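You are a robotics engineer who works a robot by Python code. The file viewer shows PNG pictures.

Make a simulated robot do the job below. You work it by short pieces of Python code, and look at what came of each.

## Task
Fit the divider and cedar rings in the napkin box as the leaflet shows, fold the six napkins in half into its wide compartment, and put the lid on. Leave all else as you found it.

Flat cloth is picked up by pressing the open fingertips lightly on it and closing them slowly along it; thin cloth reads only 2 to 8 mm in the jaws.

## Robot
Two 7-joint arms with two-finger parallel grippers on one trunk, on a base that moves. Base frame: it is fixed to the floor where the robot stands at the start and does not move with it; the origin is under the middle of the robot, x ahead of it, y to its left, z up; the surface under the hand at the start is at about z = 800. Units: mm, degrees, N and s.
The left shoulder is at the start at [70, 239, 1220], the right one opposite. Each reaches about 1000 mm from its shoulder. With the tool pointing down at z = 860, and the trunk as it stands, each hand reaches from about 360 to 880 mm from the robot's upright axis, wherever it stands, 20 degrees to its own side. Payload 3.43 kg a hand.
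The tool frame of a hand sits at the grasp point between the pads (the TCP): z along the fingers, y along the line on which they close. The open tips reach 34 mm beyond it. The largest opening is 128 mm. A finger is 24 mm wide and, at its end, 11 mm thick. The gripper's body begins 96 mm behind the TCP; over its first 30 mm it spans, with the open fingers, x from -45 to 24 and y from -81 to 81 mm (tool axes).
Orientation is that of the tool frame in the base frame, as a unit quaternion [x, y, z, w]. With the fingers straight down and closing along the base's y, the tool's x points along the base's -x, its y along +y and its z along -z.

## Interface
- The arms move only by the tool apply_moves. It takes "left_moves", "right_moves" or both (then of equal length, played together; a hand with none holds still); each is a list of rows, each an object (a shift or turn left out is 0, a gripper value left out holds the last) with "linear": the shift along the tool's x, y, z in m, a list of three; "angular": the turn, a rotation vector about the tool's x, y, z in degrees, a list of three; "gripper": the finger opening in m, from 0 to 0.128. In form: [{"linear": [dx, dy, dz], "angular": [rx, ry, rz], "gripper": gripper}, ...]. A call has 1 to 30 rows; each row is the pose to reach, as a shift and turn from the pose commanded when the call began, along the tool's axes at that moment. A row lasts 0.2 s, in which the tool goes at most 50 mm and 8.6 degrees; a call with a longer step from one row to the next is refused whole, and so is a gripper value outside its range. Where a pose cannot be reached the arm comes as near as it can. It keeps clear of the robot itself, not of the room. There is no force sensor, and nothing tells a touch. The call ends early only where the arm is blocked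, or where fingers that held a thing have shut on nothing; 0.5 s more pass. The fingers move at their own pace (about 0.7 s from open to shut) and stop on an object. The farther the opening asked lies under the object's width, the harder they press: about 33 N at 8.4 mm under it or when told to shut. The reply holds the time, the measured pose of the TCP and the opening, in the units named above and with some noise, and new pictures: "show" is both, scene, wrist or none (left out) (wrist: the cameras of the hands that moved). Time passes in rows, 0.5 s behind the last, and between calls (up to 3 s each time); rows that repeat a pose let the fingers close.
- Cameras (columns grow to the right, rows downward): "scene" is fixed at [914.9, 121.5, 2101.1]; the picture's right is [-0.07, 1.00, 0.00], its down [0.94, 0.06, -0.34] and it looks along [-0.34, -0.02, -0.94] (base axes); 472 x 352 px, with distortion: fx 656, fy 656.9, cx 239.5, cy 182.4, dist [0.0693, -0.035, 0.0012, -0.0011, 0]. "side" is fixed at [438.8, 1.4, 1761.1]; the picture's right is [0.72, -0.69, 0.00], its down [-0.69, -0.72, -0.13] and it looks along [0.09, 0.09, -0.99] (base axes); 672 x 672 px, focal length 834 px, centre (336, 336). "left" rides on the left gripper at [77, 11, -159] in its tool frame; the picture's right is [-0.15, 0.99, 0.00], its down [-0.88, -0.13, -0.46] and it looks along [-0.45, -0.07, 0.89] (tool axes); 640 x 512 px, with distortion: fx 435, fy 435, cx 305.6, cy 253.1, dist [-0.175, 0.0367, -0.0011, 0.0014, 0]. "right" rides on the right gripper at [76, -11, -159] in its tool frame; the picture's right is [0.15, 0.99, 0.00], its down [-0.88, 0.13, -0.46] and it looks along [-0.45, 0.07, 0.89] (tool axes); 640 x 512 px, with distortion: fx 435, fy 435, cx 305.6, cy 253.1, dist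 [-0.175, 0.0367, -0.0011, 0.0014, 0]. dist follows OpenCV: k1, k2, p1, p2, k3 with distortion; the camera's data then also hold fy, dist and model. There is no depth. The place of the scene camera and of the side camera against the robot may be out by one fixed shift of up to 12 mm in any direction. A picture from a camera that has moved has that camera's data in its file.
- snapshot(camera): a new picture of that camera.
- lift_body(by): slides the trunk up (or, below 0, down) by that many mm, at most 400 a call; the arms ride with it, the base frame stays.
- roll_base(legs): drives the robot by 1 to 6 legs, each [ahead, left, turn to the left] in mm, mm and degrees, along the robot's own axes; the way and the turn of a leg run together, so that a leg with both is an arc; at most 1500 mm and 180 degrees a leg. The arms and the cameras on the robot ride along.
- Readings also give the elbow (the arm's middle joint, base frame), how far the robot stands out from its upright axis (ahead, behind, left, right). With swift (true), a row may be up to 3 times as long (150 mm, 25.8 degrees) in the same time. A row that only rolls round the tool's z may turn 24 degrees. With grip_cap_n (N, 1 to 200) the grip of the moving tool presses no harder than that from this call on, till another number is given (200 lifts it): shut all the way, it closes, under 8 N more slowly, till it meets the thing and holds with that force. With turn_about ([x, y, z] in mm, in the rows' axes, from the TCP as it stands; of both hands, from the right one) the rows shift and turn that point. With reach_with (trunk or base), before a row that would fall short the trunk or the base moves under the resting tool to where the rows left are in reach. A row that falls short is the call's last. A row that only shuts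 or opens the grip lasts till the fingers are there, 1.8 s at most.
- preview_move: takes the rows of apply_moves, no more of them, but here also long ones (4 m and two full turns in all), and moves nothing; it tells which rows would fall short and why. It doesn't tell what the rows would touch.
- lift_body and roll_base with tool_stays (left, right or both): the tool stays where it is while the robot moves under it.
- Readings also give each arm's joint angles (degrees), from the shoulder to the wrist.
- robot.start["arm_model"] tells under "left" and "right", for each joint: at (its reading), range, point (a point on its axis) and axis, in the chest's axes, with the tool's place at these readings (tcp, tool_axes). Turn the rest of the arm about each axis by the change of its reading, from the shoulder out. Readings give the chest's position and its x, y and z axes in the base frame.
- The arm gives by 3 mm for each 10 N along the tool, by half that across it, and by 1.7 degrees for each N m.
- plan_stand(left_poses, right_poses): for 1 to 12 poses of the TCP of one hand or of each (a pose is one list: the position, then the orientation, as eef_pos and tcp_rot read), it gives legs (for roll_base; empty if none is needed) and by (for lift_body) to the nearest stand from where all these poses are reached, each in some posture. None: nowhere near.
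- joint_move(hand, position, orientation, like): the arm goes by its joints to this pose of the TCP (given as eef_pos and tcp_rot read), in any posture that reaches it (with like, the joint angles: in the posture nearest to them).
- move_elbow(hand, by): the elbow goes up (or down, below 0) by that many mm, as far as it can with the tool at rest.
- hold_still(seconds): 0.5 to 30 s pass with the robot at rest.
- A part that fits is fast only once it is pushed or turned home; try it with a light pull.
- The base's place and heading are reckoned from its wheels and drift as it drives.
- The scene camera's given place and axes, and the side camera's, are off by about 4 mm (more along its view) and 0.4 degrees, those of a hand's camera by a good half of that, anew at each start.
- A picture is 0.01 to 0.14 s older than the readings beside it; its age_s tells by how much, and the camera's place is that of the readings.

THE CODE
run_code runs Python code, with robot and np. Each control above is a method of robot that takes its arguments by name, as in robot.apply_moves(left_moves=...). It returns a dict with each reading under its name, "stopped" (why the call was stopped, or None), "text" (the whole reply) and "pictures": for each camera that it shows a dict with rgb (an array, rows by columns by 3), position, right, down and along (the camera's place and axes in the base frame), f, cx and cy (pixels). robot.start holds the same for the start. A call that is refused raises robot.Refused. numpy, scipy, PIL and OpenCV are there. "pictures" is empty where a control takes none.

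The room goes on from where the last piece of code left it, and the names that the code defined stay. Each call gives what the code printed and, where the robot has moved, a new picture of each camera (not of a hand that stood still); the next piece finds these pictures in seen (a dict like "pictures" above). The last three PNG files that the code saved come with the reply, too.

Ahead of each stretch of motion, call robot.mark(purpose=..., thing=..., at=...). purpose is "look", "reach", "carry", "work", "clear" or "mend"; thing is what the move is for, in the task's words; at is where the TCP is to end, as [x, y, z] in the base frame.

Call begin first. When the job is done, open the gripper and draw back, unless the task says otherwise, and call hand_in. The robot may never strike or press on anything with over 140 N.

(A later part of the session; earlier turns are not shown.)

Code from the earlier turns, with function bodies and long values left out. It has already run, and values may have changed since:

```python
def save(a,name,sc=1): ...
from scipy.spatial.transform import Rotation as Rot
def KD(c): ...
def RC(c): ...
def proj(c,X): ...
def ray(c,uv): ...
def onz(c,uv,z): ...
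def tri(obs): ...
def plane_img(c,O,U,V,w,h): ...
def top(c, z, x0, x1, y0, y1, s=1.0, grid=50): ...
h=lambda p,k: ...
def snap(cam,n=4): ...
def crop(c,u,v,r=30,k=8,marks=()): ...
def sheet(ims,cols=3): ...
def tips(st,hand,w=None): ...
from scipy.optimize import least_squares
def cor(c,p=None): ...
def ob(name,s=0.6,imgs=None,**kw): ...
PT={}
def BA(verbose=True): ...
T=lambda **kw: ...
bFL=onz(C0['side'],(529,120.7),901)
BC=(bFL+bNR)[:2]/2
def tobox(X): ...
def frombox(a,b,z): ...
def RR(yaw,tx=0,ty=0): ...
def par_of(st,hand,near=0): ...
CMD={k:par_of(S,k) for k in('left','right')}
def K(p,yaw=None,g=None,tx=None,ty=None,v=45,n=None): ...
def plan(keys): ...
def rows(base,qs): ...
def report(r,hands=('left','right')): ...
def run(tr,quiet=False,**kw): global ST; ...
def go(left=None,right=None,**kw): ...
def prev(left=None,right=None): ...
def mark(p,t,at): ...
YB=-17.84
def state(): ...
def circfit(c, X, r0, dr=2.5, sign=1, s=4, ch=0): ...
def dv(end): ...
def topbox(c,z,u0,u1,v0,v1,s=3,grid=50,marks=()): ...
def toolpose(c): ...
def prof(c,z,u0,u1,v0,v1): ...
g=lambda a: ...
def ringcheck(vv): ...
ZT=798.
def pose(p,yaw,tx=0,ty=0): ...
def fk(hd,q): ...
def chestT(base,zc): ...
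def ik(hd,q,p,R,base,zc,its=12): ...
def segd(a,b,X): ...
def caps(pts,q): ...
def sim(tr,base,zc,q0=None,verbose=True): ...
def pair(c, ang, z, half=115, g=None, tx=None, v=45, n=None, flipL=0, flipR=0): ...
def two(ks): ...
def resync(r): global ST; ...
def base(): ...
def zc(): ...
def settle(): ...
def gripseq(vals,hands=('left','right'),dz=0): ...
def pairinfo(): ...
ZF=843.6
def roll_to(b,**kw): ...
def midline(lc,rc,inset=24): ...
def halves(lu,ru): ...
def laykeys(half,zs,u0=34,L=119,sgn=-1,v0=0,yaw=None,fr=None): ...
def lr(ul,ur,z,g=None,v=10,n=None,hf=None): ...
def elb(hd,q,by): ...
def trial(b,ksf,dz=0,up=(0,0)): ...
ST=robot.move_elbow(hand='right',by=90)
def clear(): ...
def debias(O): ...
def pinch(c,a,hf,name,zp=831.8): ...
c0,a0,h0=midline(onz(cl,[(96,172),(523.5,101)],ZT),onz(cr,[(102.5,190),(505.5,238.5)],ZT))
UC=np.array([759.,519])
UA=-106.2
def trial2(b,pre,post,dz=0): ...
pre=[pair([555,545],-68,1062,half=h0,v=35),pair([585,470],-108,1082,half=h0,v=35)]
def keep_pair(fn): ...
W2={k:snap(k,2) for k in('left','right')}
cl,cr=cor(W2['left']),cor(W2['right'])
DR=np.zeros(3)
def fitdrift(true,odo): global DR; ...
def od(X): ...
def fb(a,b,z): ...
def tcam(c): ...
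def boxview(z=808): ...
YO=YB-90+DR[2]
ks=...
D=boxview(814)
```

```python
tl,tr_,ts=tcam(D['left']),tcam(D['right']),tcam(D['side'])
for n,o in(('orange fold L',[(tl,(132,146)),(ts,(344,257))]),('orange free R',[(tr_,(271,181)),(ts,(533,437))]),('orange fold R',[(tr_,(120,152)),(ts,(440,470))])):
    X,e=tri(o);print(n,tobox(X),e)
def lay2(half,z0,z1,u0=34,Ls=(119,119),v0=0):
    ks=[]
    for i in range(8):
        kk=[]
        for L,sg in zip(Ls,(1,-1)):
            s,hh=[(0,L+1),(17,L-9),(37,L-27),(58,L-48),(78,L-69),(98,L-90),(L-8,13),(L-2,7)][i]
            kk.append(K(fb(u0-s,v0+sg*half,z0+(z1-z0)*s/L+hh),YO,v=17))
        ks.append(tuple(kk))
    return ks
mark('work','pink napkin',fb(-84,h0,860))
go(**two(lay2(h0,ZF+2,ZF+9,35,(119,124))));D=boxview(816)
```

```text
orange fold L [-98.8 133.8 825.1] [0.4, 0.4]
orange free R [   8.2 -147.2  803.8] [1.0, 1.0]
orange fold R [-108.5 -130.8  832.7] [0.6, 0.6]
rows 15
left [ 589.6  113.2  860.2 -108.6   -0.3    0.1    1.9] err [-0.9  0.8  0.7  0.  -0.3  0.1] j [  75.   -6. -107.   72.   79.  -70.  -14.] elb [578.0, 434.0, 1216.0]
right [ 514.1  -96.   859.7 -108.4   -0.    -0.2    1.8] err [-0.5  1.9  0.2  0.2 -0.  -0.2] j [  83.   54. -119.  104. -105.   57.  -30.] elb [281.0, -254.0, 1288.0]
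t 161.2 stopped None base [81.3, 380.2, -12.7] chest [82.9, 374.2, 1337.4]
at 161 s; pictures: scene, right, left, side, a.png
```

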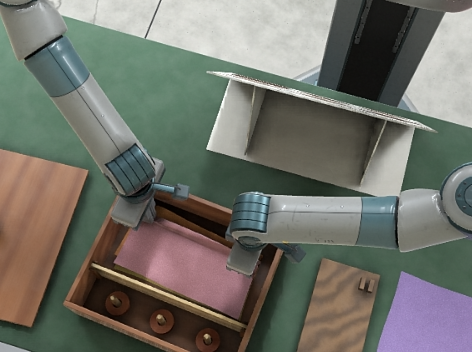

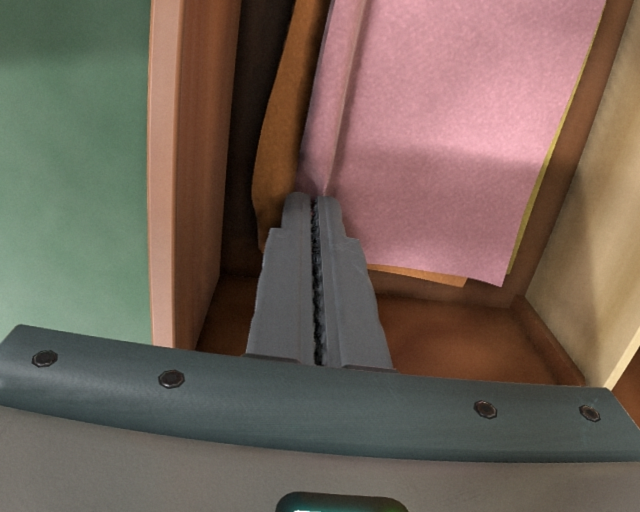

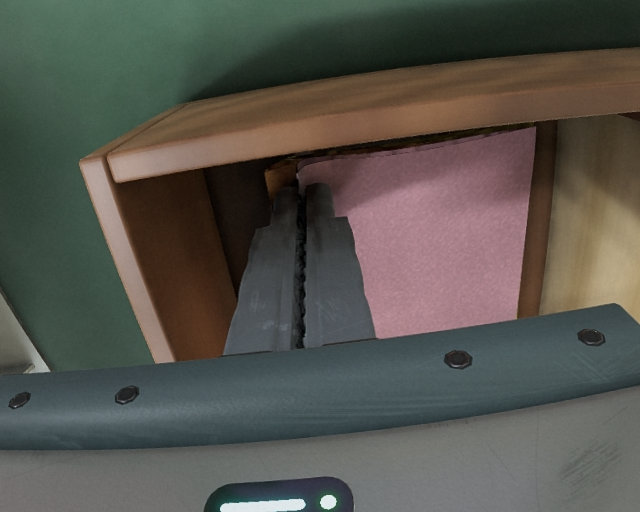

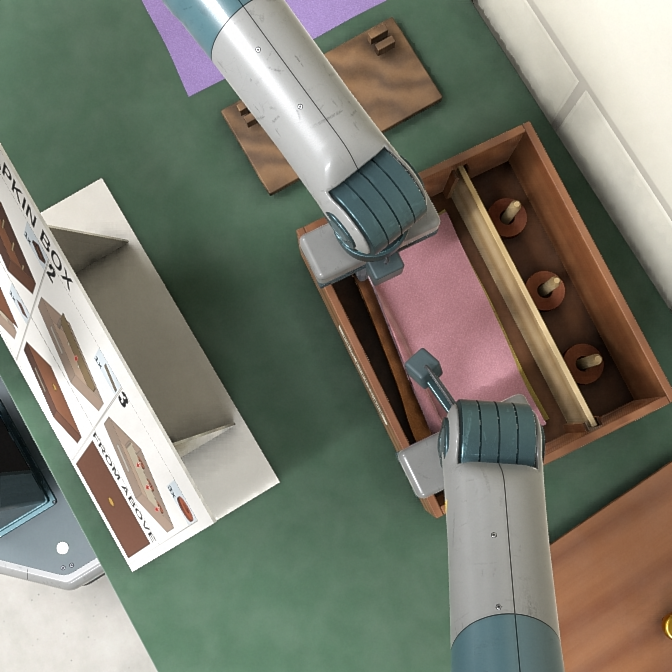

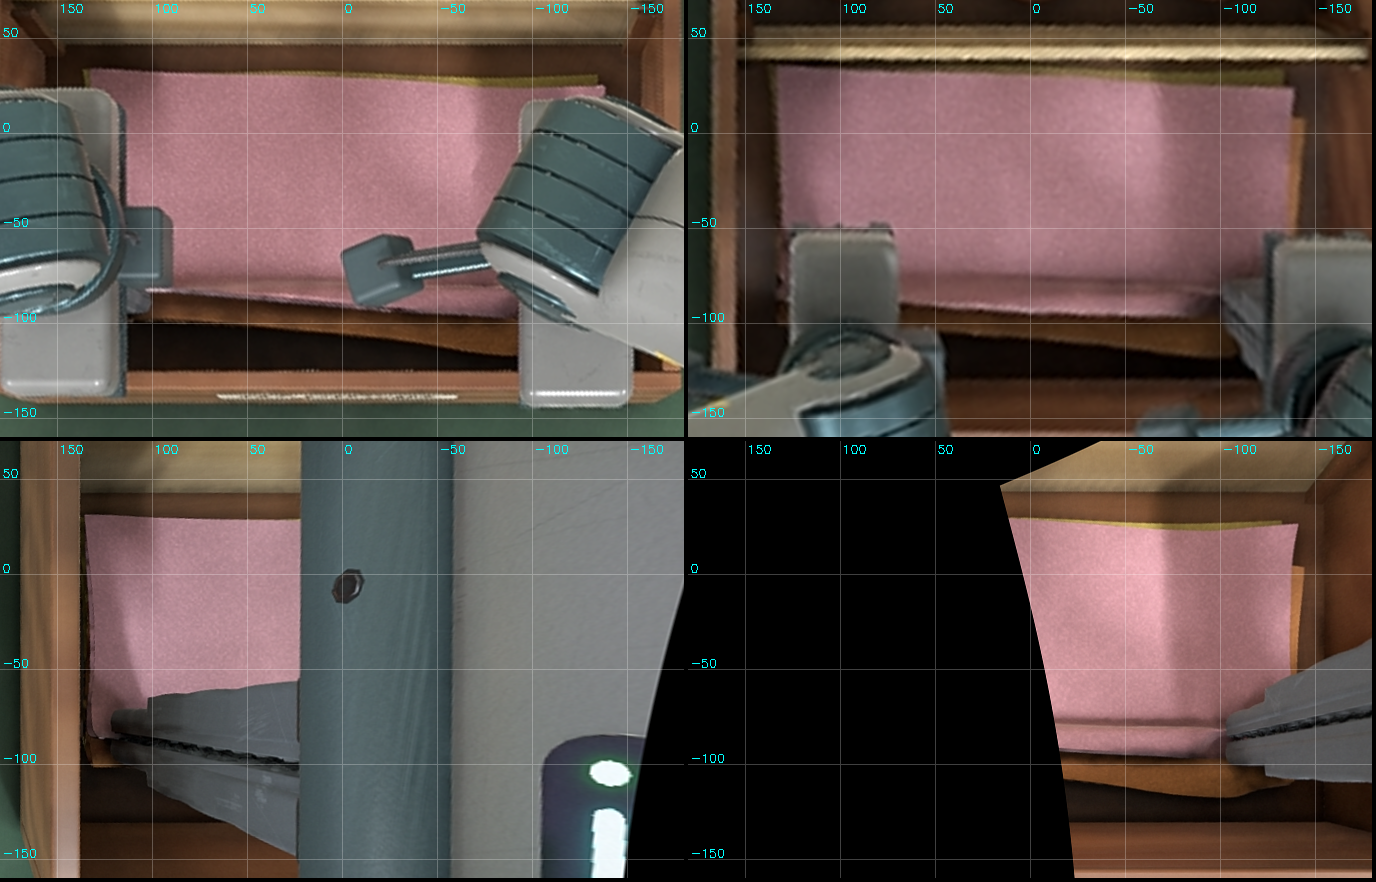

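```python
def lr(ul,ur,z,g=None,v=10,n=None,hf=None):
    hf=hf or h0
    return (K(fb(ul,hf,z),g=g,v=v,n=n),K(fb(ur,-hf,z),g=g,v=v,n=n))
mark('clear','pink napkin',fb(-85,h0,1000))
z1=CMD['left'][2]
go(**two([lr(-84,-92,z1+3,n=1),lr(-84,-92,z1+3,g=13,n=1),lr(-101,-105,z1+8,v=9),lr(-101,-105,z1+45,v=20),lr(-80,-80,1000,g=30,v=40)]))
D=boxview(818)
```

```text
rows 9
left [ 592.1  112.6 1000.7 -108.6    0.     0.    30.1] err [-0.3  0.8  0.7  0.   0.   0. ] j [  86.   -3. -100.   81.   87.  -80.  -11.] elb [601.0, 448.0, 1302.0]
right [ 520.7  -98.4 1000.5 -108.4   -0.2    0.    29.9] err [-0.5  1.7  0.5  0.2 -0.2  0. ] j [  97.   60. -116.  112.  -94.   70.  -32.] elb [251.0, -270.0, 1355.0]
t 163.9 stopped None base [81.3, 380.2, -12.7] chest [83.0, 374.1, 1338.8]
at 164 s; pictures: scene, right, left, side, a.png
```

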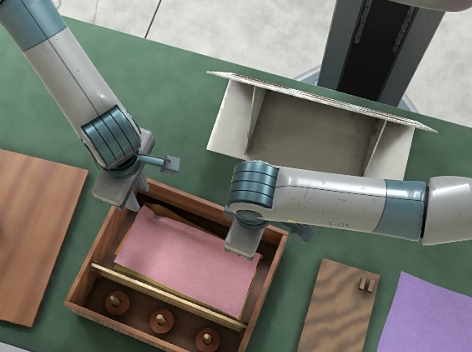

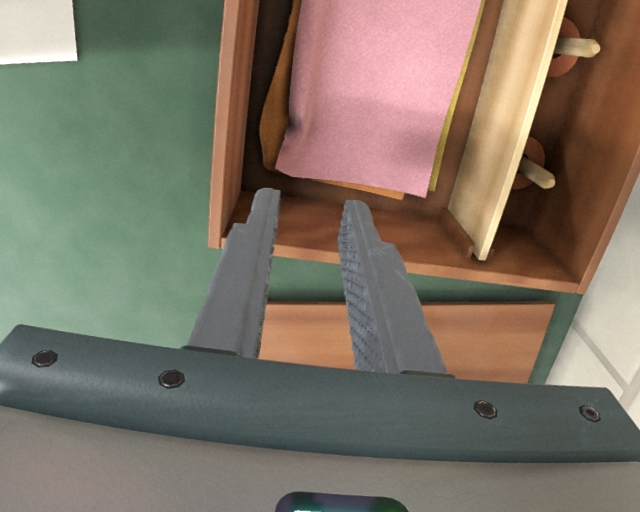

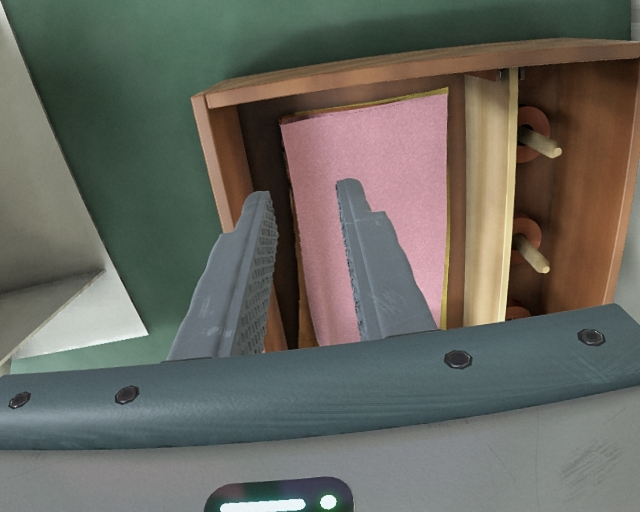

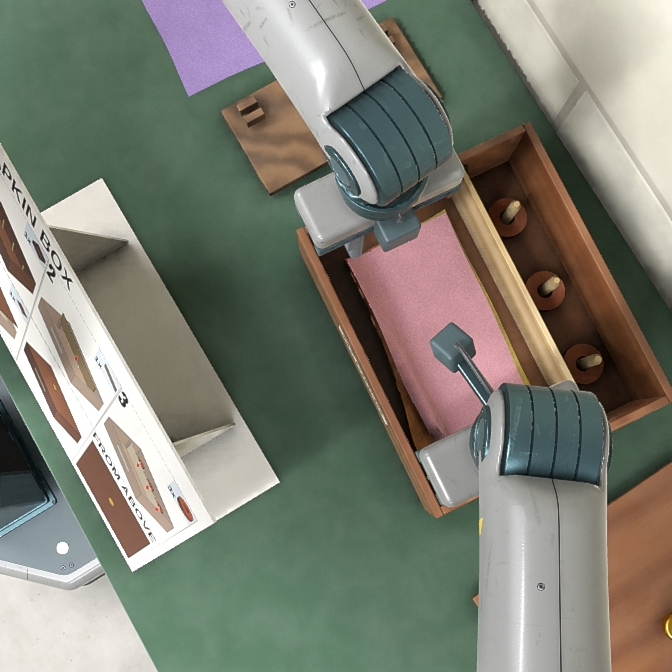

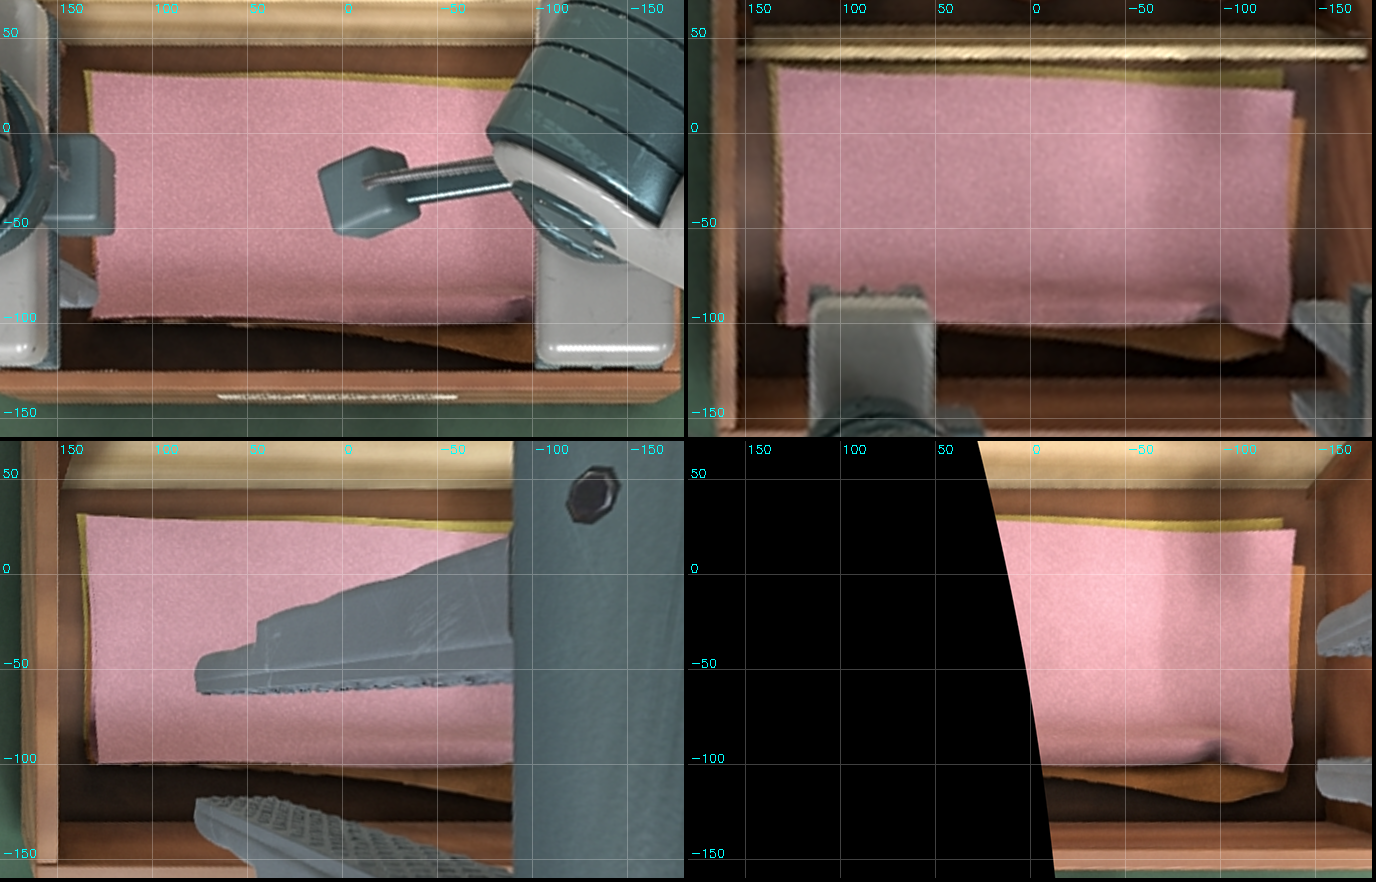

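```python
uc=od([*UC,0])[:2];ua=UA+DR[2]
ks=[pair(uc+[-45,-170],ua,995,half=112,g=50),pair(uc+[-2,-6],ua,945,half=112),pair(uc,ua,905,half=112,v=25)]
sim(plan(two(ks+[pair(uc,ua,832,half=112)])),base(),zc());r=prev(**two(ks+[pair(uc,ua,832,half=112)]))
if 'every row' in r['text']:
    mark('reach','purple napkin',pair(uc,ua,832,half=112)[0]['p'])
    go(**two(ks));clear()
    O1={k:snap(k,2) for k in('left','right')}
```

```text
left: err 0@16 leaf 167(part 4)@0 jmargin 22(j2)@0 end [  73.   44. -106.   74.   85.  -61.  -62.] elb [ 564.5  799.9 1235.7]
 right: err 0@17 leaf 118(part 0)@17 jmargin 7(j2)@17 end [  72.  -16. -111.   41.  -90.   66.  -25.] elb [ 496.9  192.6 1202.6]
 mutual 49@0 of 18
18 every row is in reach
rows 16
left [ 792.7  615.5  904.7 -106.8   -0.    -0.3   49.4] err [ 0.1  0.7 -0.3  0.1 -0.  -0.3] j [  80.   49. -105.   83.   86.  -67.  -58.] elb [557.0, 826.0, 1278.0]
right [ 727.5  402.6  905.6 -107.    -0.1    0.1   49. ] err [ 0.1  2.1  0.6 -0.1 -0.1  0.1] j [  80.  -12. -109.   55.  -89.   70.  -17.] elb [514.0, 158.0, 1256.0]
t 168.6 stopped None base [81.3, 380.2, -12.7] chest [84.8, 379.5, 1337.1]
left leaflet clearance [301, 398, 368, 370, 343, 418, 443, 395]
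right leaflet clearance [161, 176, 204, 265, 229, 299, 347, 284]
at 169 s; pictures: scene, right, left, side
```

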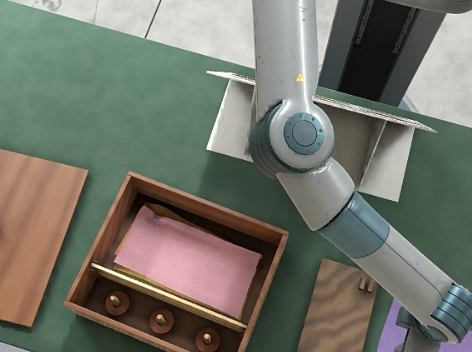

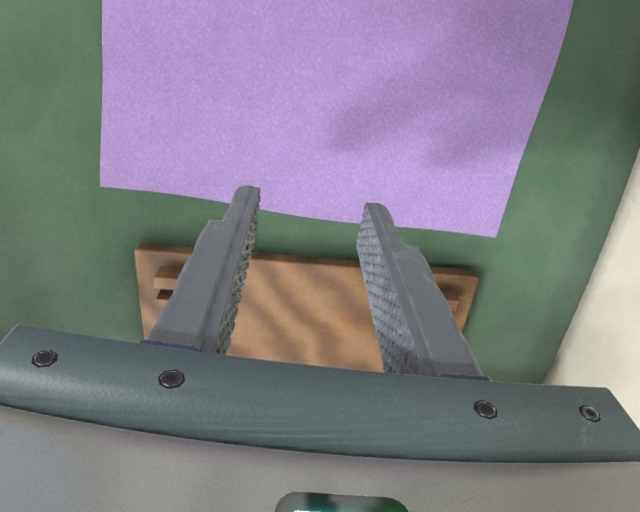

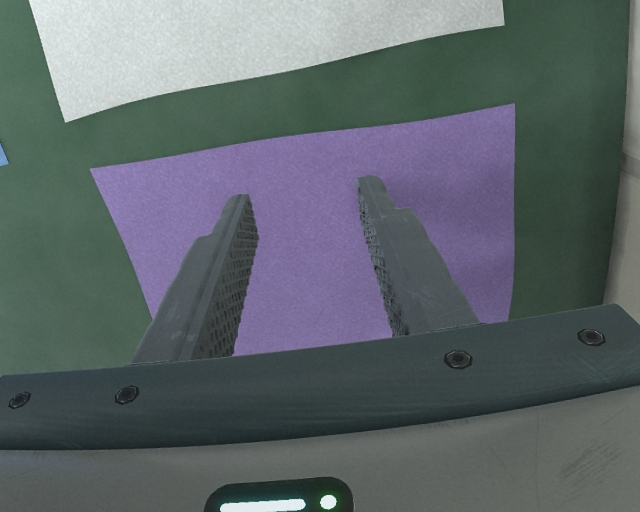

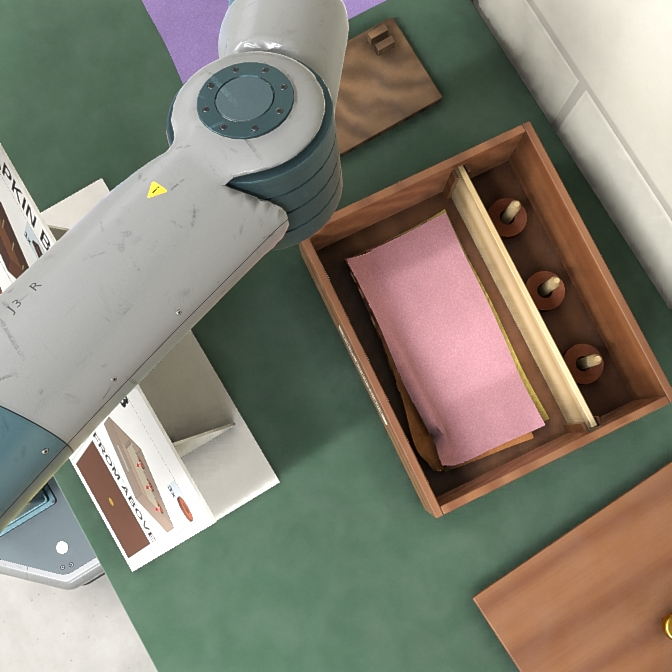

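```python
debias(O1)
cl,cr=cor(O1['left']),cor(O1['right'])
WH=onz(cl,[(65,122.5),(504,25)],ZT);print('white NR FR',WH)
c0,a0,h0=midline(onz(cl,[(90,169),(514.5,103)],ZT),onz(cr,[(100,186),(496.5,237)],ZT));print(c0,a0,h0)
pinch(c0,a0,h0,'purple napkin')
```

```text
left bias [-0.8  1.7 -0.2  0.  -0.2 -0.3]
right bias [ 0.2  1.3  0.8 -0.1 -0.2 -0. ]
white NR FR [[668.8 710.4 798. ]
 [932.6 645.3 798. ]]
corners [[666.0, 678.0], [926.0, 599.0]] [[590.0, 416.0], [851.0, 337.0]] sides 272.2 271.4 273.0
[758.1 507.5] -105.99553375172773 112.11499697285507
rows 7
left [ 789.8  614.2  834.9 -105.8    0.1    0.1   49.4] err [ 0.8 -1.1  3.1  0.1  0.1  0.1] j [  74.   45. -106.   77.   84.  -61.  -59.] elb [562.0, 804.0, 1240.0]
right [ 726.8  401.   835.4 -106.     0.1   -0.1   49. ] err [-0.4  1.3  3.  -0.   0.1 -0.1] j [  73.  -15. -111.   44.  -90.   67.  -24.] elb [499.0, 184.0, 1206.0]
t 170.3 stopped None base [81.3, 380.2, -12.7] chest [82.9, 379.4, 1336.3]
rows 8
left [ 789.8  613.7  834.9 -105.8   -0.1   -0.1    1.8] err [ 0.8 -1.6  3.1  0.1 -0.1 -0.1] j [  74.   46. -106.   77.   84.  -61.  -59.] elb [562.0, 805.0, 1240.0]
right [ 727.5  401.3  835.4 -105.9    0.1   -0.2    1.9] err [ 0.3  1.6  3.   0.1  0.1 -0.2] j [  73.  -16. -111.   44.  -90.   67.  -24.] elb [499.0, 186.0, 1206.0]
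t 173.9 stopped None base [81.3, 380.2, -12.7] chest [83.0, 379.3, 1336.0]
left leaflet clearance [288, 366, 349, 366, 353, 419, 439, 427]
right leaflet clearance [121, 124, 152, 264, 248, 304, 344, 330]
at 174 s; pictures: scene, right, left, side
```

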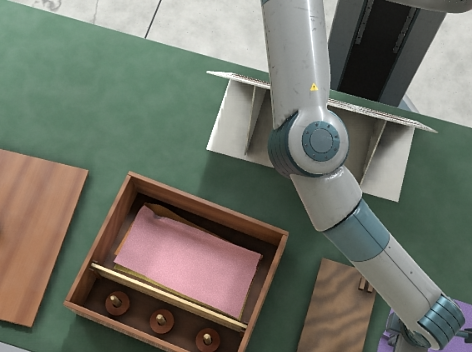

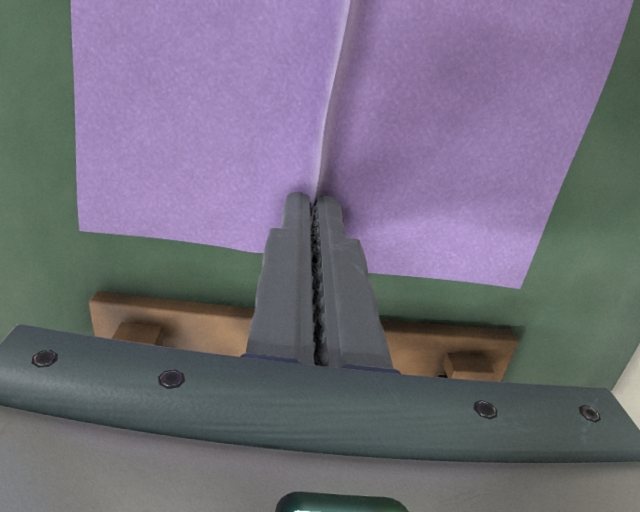

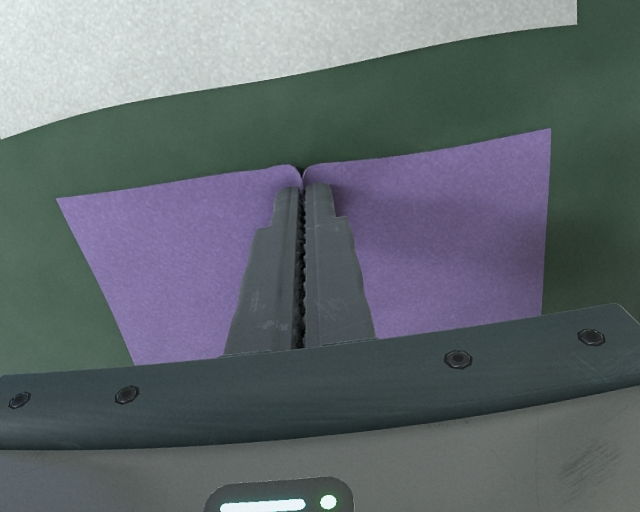

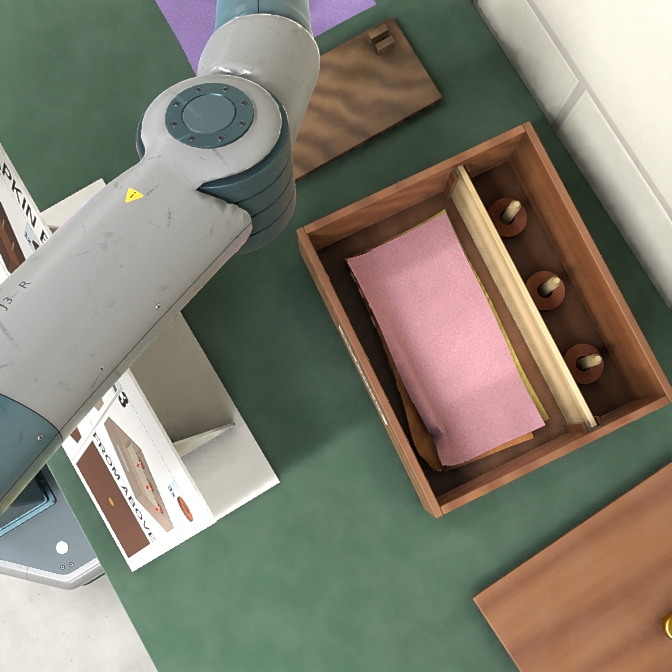

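```python
halves([(56,198),(551,128)],[(79,231),(522,288.5)])
tl,tr_,ts,tc_=[tcam(D[k]) for k in('left','right','side','scene')]
for n,o in(('pink fold L',[(tl,(280,125)),(ts,(348,259))]),('pink free L',[(tl,(447,94)),(ts,(442,211.5)),(tc_,(239,315))]),('pink free R',[(tr_,(427,196)),(tc_,(113.5,262.5))]),('pink fold R',[(tr_,(277,171)),(tc_,(144,205))])):
    X,e=tri(o);print(n,tobox(X),e)
mark('work','purple napkin',[*CMD['left'][:2],1000])
go(**two([pair(c0,a0,845,half=h0,v=7),pair(c0,a0,880,half=h0,v=15),pair(c0,a0,960,half=h0,v=26)]),quiet=True)
print(ST['left_width'],ST['right_width'])
if min(ST['left_width'],ST['right_width'])>1 and not ST['stopped']:
    mark('carry','purple napkin',fb(-84,h0,866))
    go(**two([pair(fb(-30,460,0),YO,1050,half=h0,v=35),pair(fb(-5,300,0),YO,1084,half=h0,v=38),pair(fb(22,35,0),YO,1082,half=h0,v=38),pair(fb(27,0,0),YO,1058,half=h0,v=20),pair(fb(37,0,0),YO,992,half=h0,v=22)]))
    D=boxview(818)
```

```text
left [[25.2, -122.8], [23.0, 119.3]]
right [[-25.6, -117.4], [-26.0, 123.0]]
pink fold L [-97.1 129.3 828.8] [1.4, 1.4]
pink free L [ 28.7 133.9 822.5] [1.5, 0.9, 0.7]
pink free R [  24.4 -137.   819.5] [0.6, 0.6]
pink fold R [-100.9 -125.7  844.8] [1.6, 1.6]
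1.8 1.9
rows 24
left [ 703.6   70.8  990.7 -108.6    0.1   -0.1    1.8] err [ 0.2 -4.  -1.3  0.   0.1 -0.1] j [  85.  -13. -101.   46.   93.  -79.  -36.] elb [568.0, 381.0, 1292.0]
right [ 632.  -139.5  991.4 -108.4    0.3    0.2    1.9] err [ 0.  -1.8 -0.6  0.2  0.3  0.2] j [  92.   49. -110.   86.  -87.   72.  -48.] elb [321.0, -235.0, 1336.0]
t 181.6 stopped None base [81.3, 380.2, -12.7] chest [83.8, 373.7, 1336.6]
at 182 s; pictures: scene, right, left, side, a.png
```

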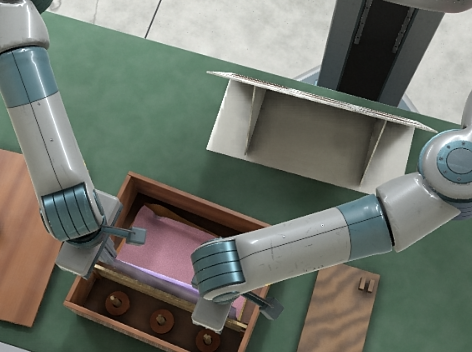

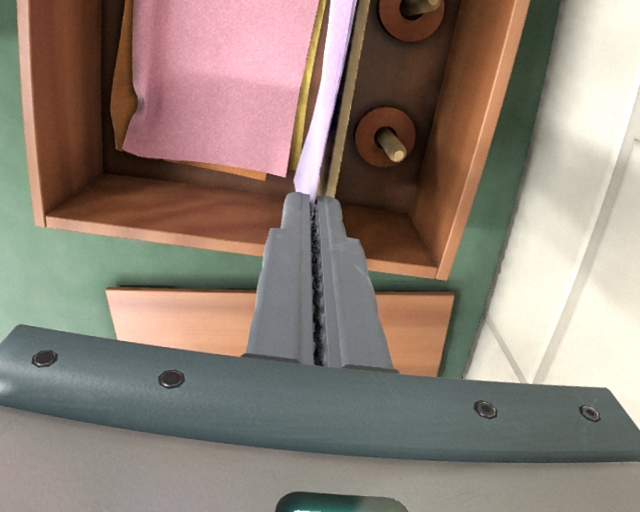

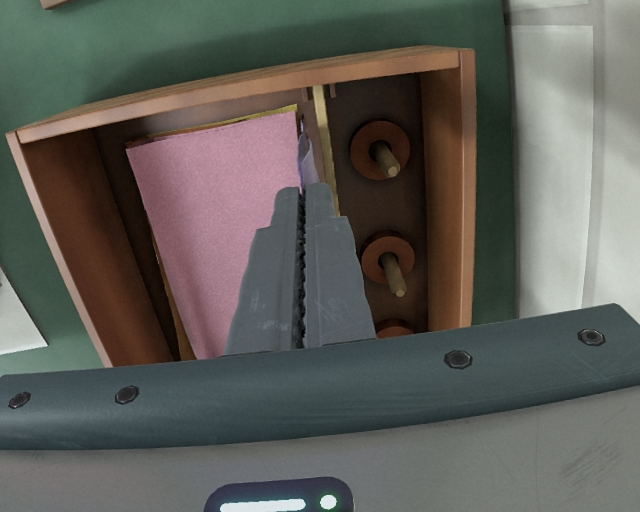

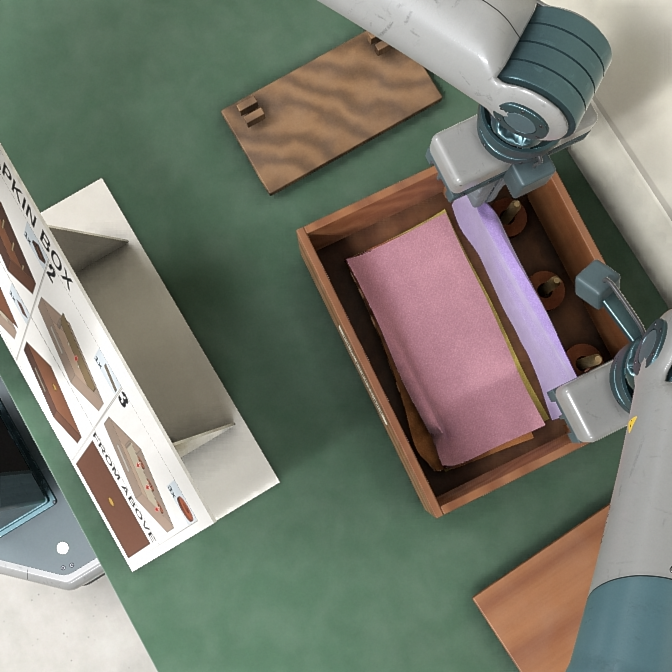

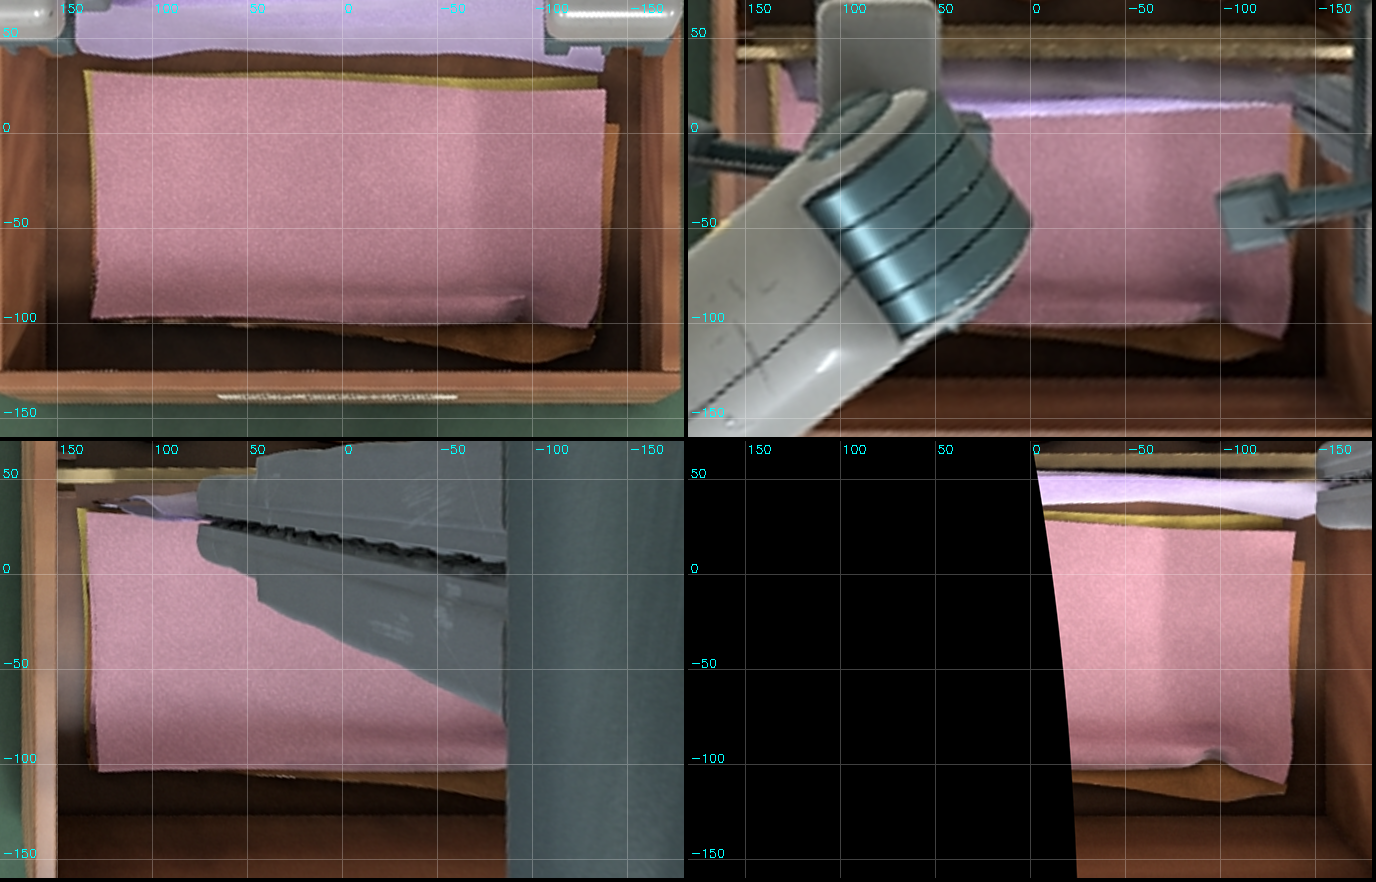

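```python
mark('work','purple napkin',fb(-84,h0,875))
go(**two(lay2(h0,ZF+7,ZF+23,35,(121,120),v0=3)));D=boxview(825)
```

```text
rows 15
left [ 589.7  113.   872.4 -108.4    0.1   -0.1    1.8] err [ 0.  -3.2 -0.9  0.2  0.1 -0.1] j [  77.   -6. -108.   73.   82.  -70.  -13.] elb [582.0, 433.0, 1231.0]
right [ 518.8  -97.7  872.6 -108.4    0.3    0.2    1.9] err [-0.4 -1.1 -0.7  0.2  0.3  0.2] j [  82.   56. -116.  104. -103.   60.  -32.] elb [275.0, -257.0, 1287.0]
t 185.5 stopped None base [81.3, 380.2, -12.7] chest [83.0, 374.2, 1337.1]
at 185 s; pictures: scene, right, left, side, a.png
```

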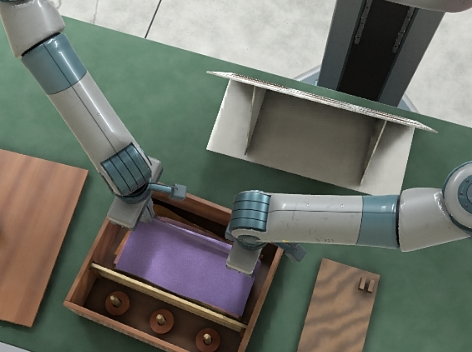

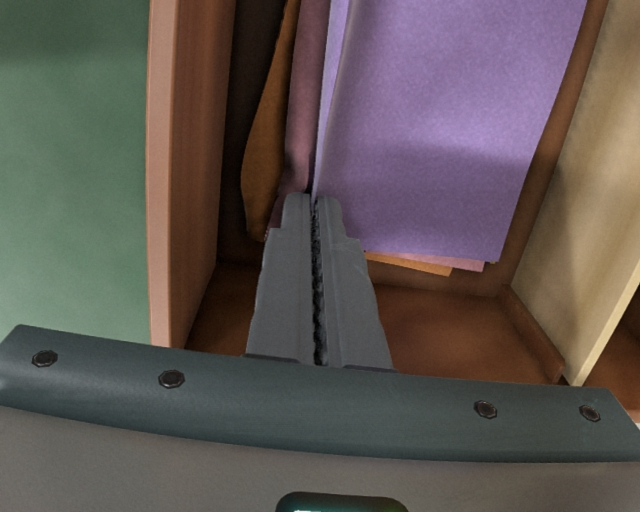

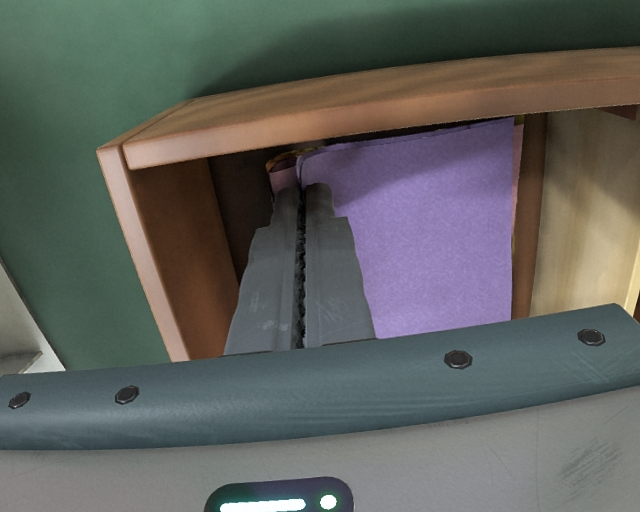

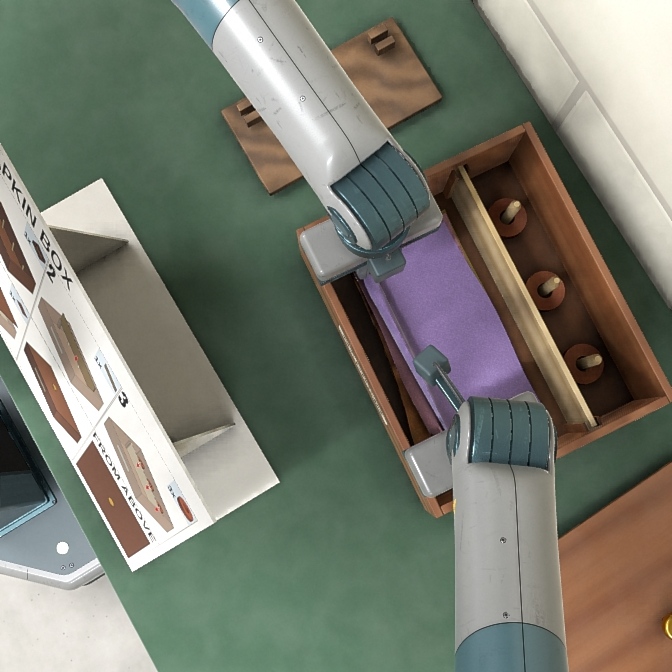

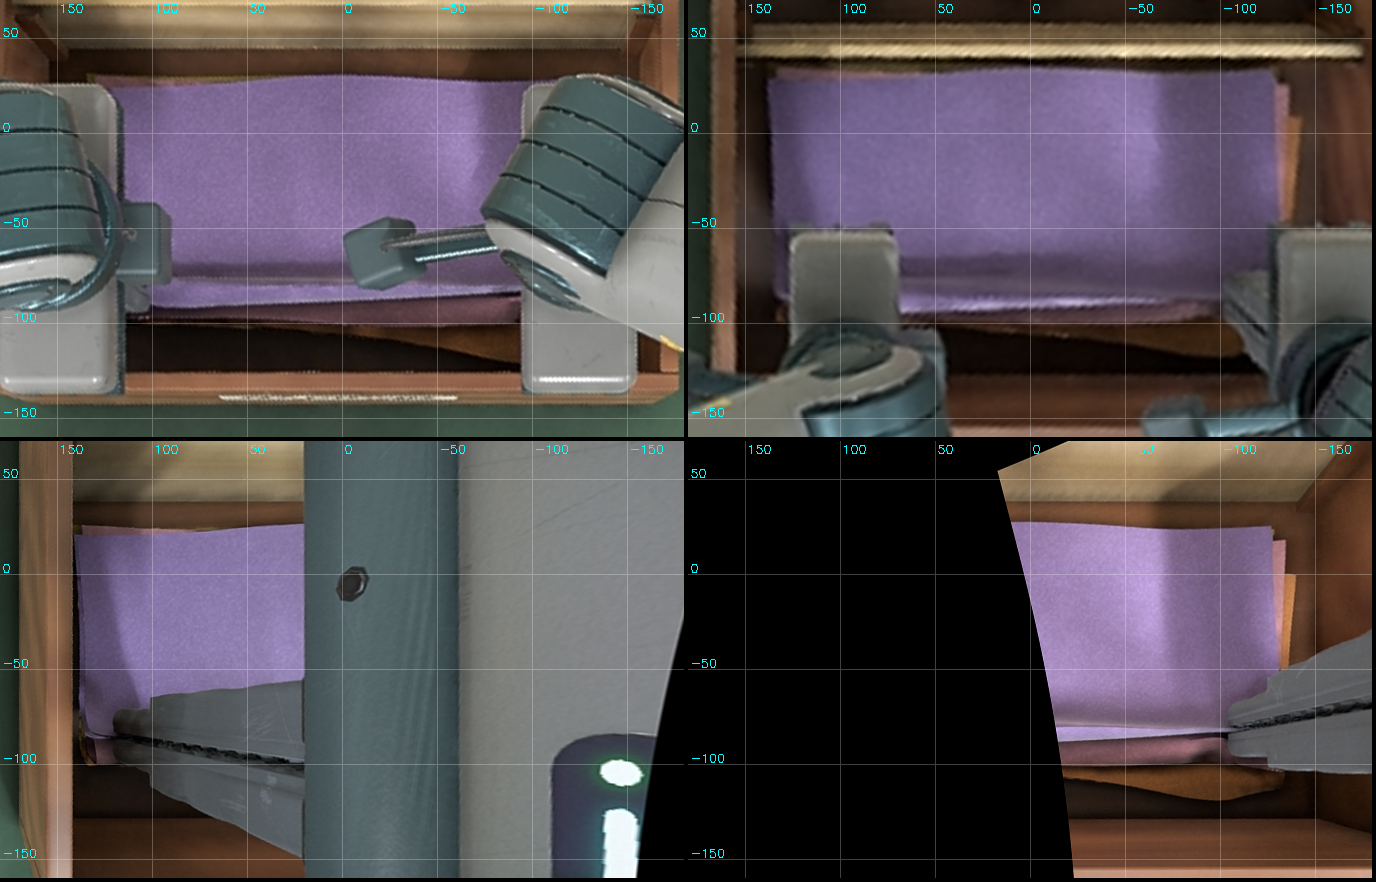

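```python
def lr(ul,ur,z,g=None,v=10,n=None,hf=None,v0=0):
    hf=hf or h0
    return (K(fb(ul,v0+hf,z),g=g,v=v,n=n),K(fb(ur,v0-hf,z),g=g,v=v,n=n))
mark('clear','purple napkin',fb(-80,h0,1000))
z1=CMD['left'][2]
go(**two([lr(-92,-89,z1+3,n=2,v0=3),lr(-92,-89,z1+3,g=13,n=1,v0=3),lr(-105,-105,z1+6,v=9,v0=3),lr(-105,-105,z1+45,v=20,v0=3),lr(-70,-70,1000,g=30,v=40,v0=3)]))
D=boxview(828)
```

```text
rows 10
left [ 603.7  110.9  999.1 -108.6    0.1    0.2   29.8] err [ 0.8 -0.9 -0.9  0.   0.1  0.2] j [  88.   -4. -103.   79.   90.  -77.  -13.] elb [600.0, 443.0, 1313.0]
right [ 532.3 -100.2  999.4 -108.4   -0.2    0.    29.4] err [ 0.8  0.6 -0.6  0.2 -0.2  0. ] j [  94.   59. -111.  110.  -95.   72.  -33.] elb [255.0, -269.0, 1343.0]
t 189.0 stopped None base [81.3, 380.2, -12.7] chest [83.1, 374.4, 1338.7]
at 189 s; pictures: scene, right, left, side, a.png
```

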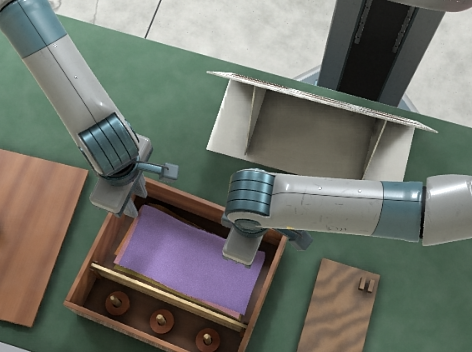

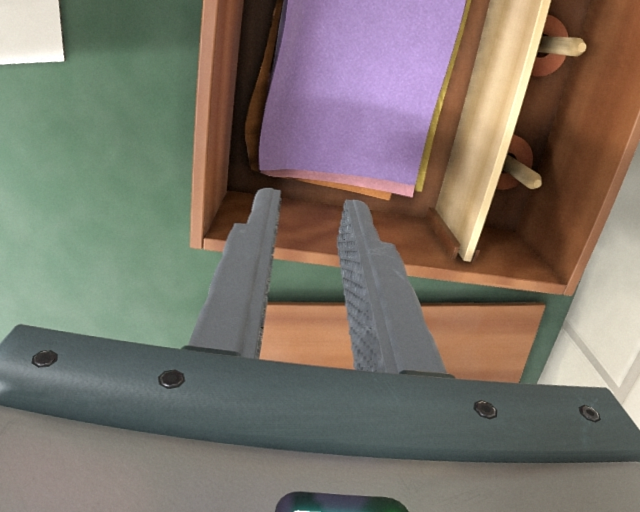

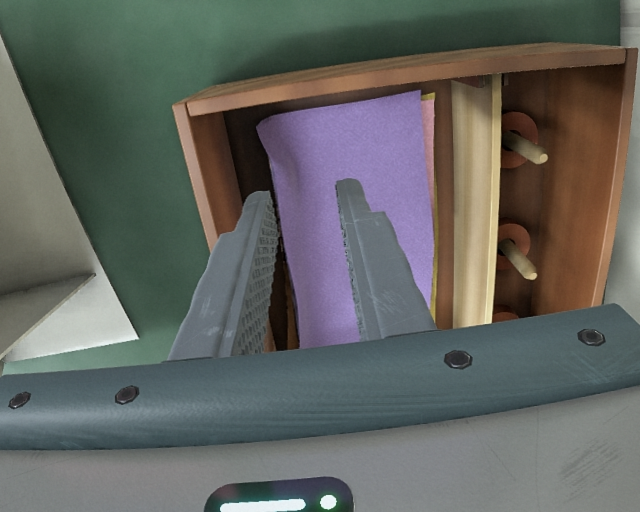

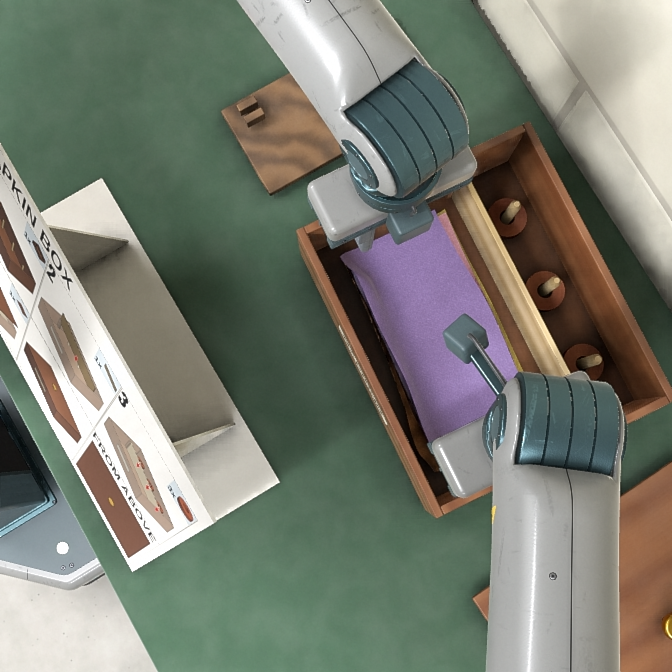

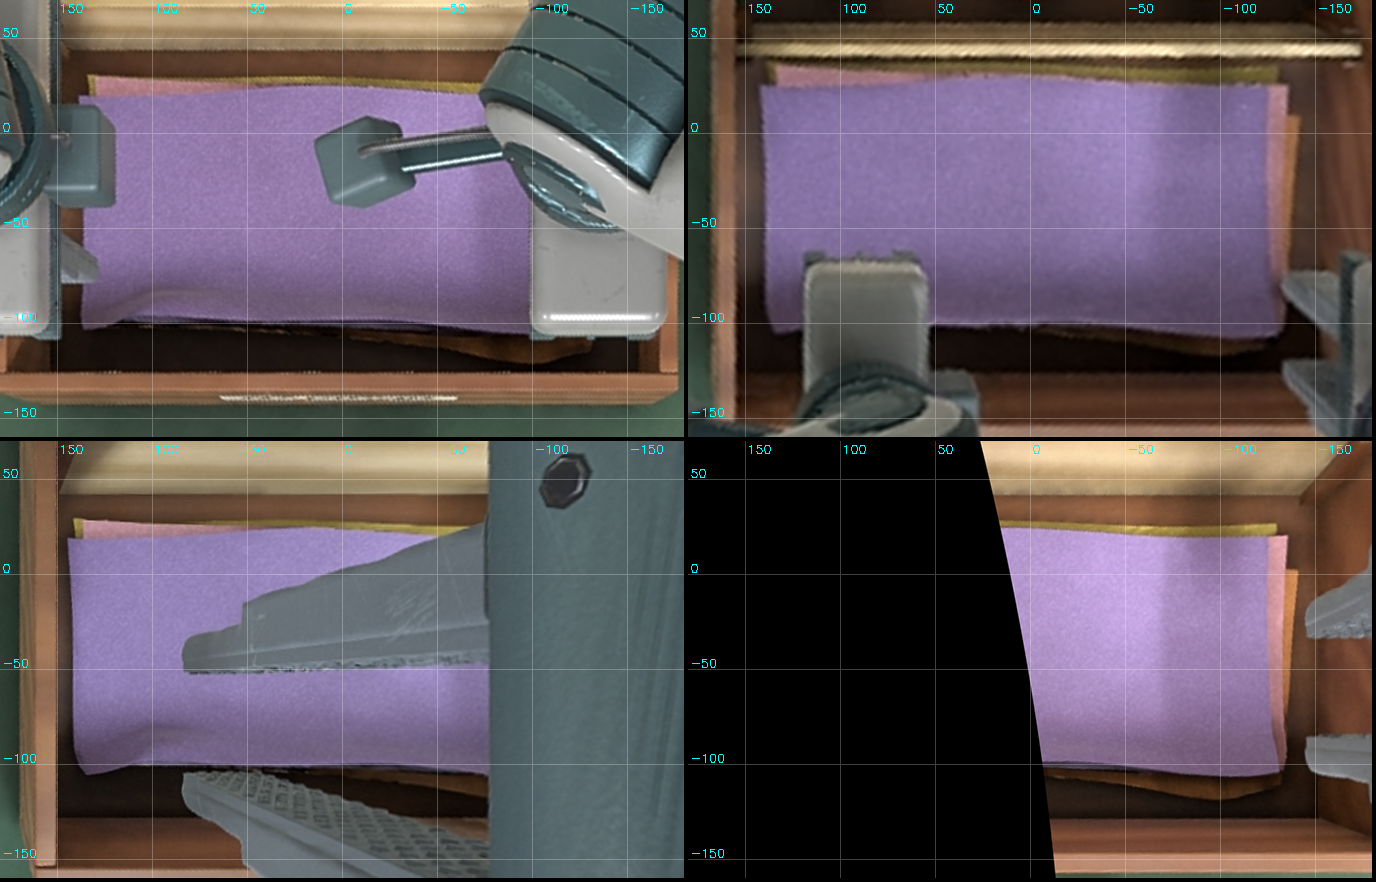

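```python
tl,tr_,ts,tc_=[tcam(D[k]) for k in('left','right','side','scene')]
for n,o in(('fold L',[(tl,(257,126)),(ts,(340,257.5)),(tc_,(265.5,252))]),('free L',[(tl,(420,90)),(tc_,(243.5,313))]),('free R',[(tr_,(415,183)),(tc_,(118.5,264))]),('fold R',[(tr_,(259,170)),(tc_,(142,204))])):
    X,e=tri(o);print(n,tobox(X),e)
wc=np.array([833.5,809.8]);wa=-103.9
ks=[pair(wc+[-50,-150],wa,990,half=112,g=50),pair(wc+[-2,-6],wa,945,half=112),pair(wc,wa,905,half=112,v=25)]
trial2((160,760,-13),None,ks+[pair(wc,wa,832,half=112),pair(wc,wa,1000,half=112)])
mark('reach','white napkin',pair(wc,wa,832,half=112)[0]['p'])
roll_to((160,760,-12.7))
r=prev(**two(ks+[pair(wc,wa,832,half=112)]))
if 'every row' in r['text']:
    go(**two(ks));clear()
    O1={k:snap(k,2) for k in('left','right')}
```

```text
fold L [-104.2  135.4  829.3] [0.3, 1.4, 1.7]
free L [ 21.  141.4 817.8] [1.5, 1.5]
free R [  23.3 -126.4  817.4] [0.0, 0.0]
fold R [-104.  -131.3  831.3] [1.0, 1.0]
(160, 760, -13) 0 hands [ 680.2  488.8 1000. ] [ 607.7  276.7 1000. ]
 left: err 0@17 leaf 211(part 4)@0 jmargin 22(j2)@0 end [  90.   45. -107.   89.   90.  -74.  -46.] elb [ 661.  1174.7 1330.9]
 right: err 0@17 leaf 140(part 0)@16 jmargin 17(j2)@16 end [  87.   -0. -103.   69.  -87.   77.  -20.] elb [ 596.   447.9 1312.6]
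 mutual 49@4 of 22
left [ 684.1  493.   998.6 -108.6    0.1    0.2   29.8] err [0. 0. 0. 0. 0. 0.] j [  88.   -4. -103.   79.   90.  -77.  -13.] elb [680.0, 824.0, 1313.0]
right [ 612.2  281.4  999.7 -108.4   -0.2    0.    29.4] err [0. 0. 0. 0. 0. 0.] j [  94.   59. -111.  110.  -95.   72.  -33.] elb [335.0, 112.0, 1343.0]
t 192.0 stopped None base [156.7, 759.9, -12.7] chest [163.6, 756.5, 1338.7]
17 every row is in reach
rows 15
left [ 859.7  917.4  905.1 -104.    -0.1   -0.2   48.8] err [-0.7 -1.1  0.1 -0.1 -0.2 -0.2] j [  82.   42. -108.   86.   86.  -66.  -46.] elb [664.0, 1161.0, 1283.0]
right [ 806.7  700.7  904.1 -104.    -0.1   -0.1   50.6] err [ 0.1 -0.4 -0.9 -0.1  0.1 -0.1] j [  80.   -2. -107.   64.  -93.   71.  -21.] elb [592.0, 459.0, 1254.0]
t 196.2 stopped None base [156.7, 759.9, -12.7] chest [165.1, 759.8, 1338.8]
left leaflet clearance [566, 727, 615, 607, 592, 662, 671, 639]
right leaflet clearance [168, 188, 216, 423, 400, 474, 495, 451]
at 196 s; pictures: scene, right, left, side
```

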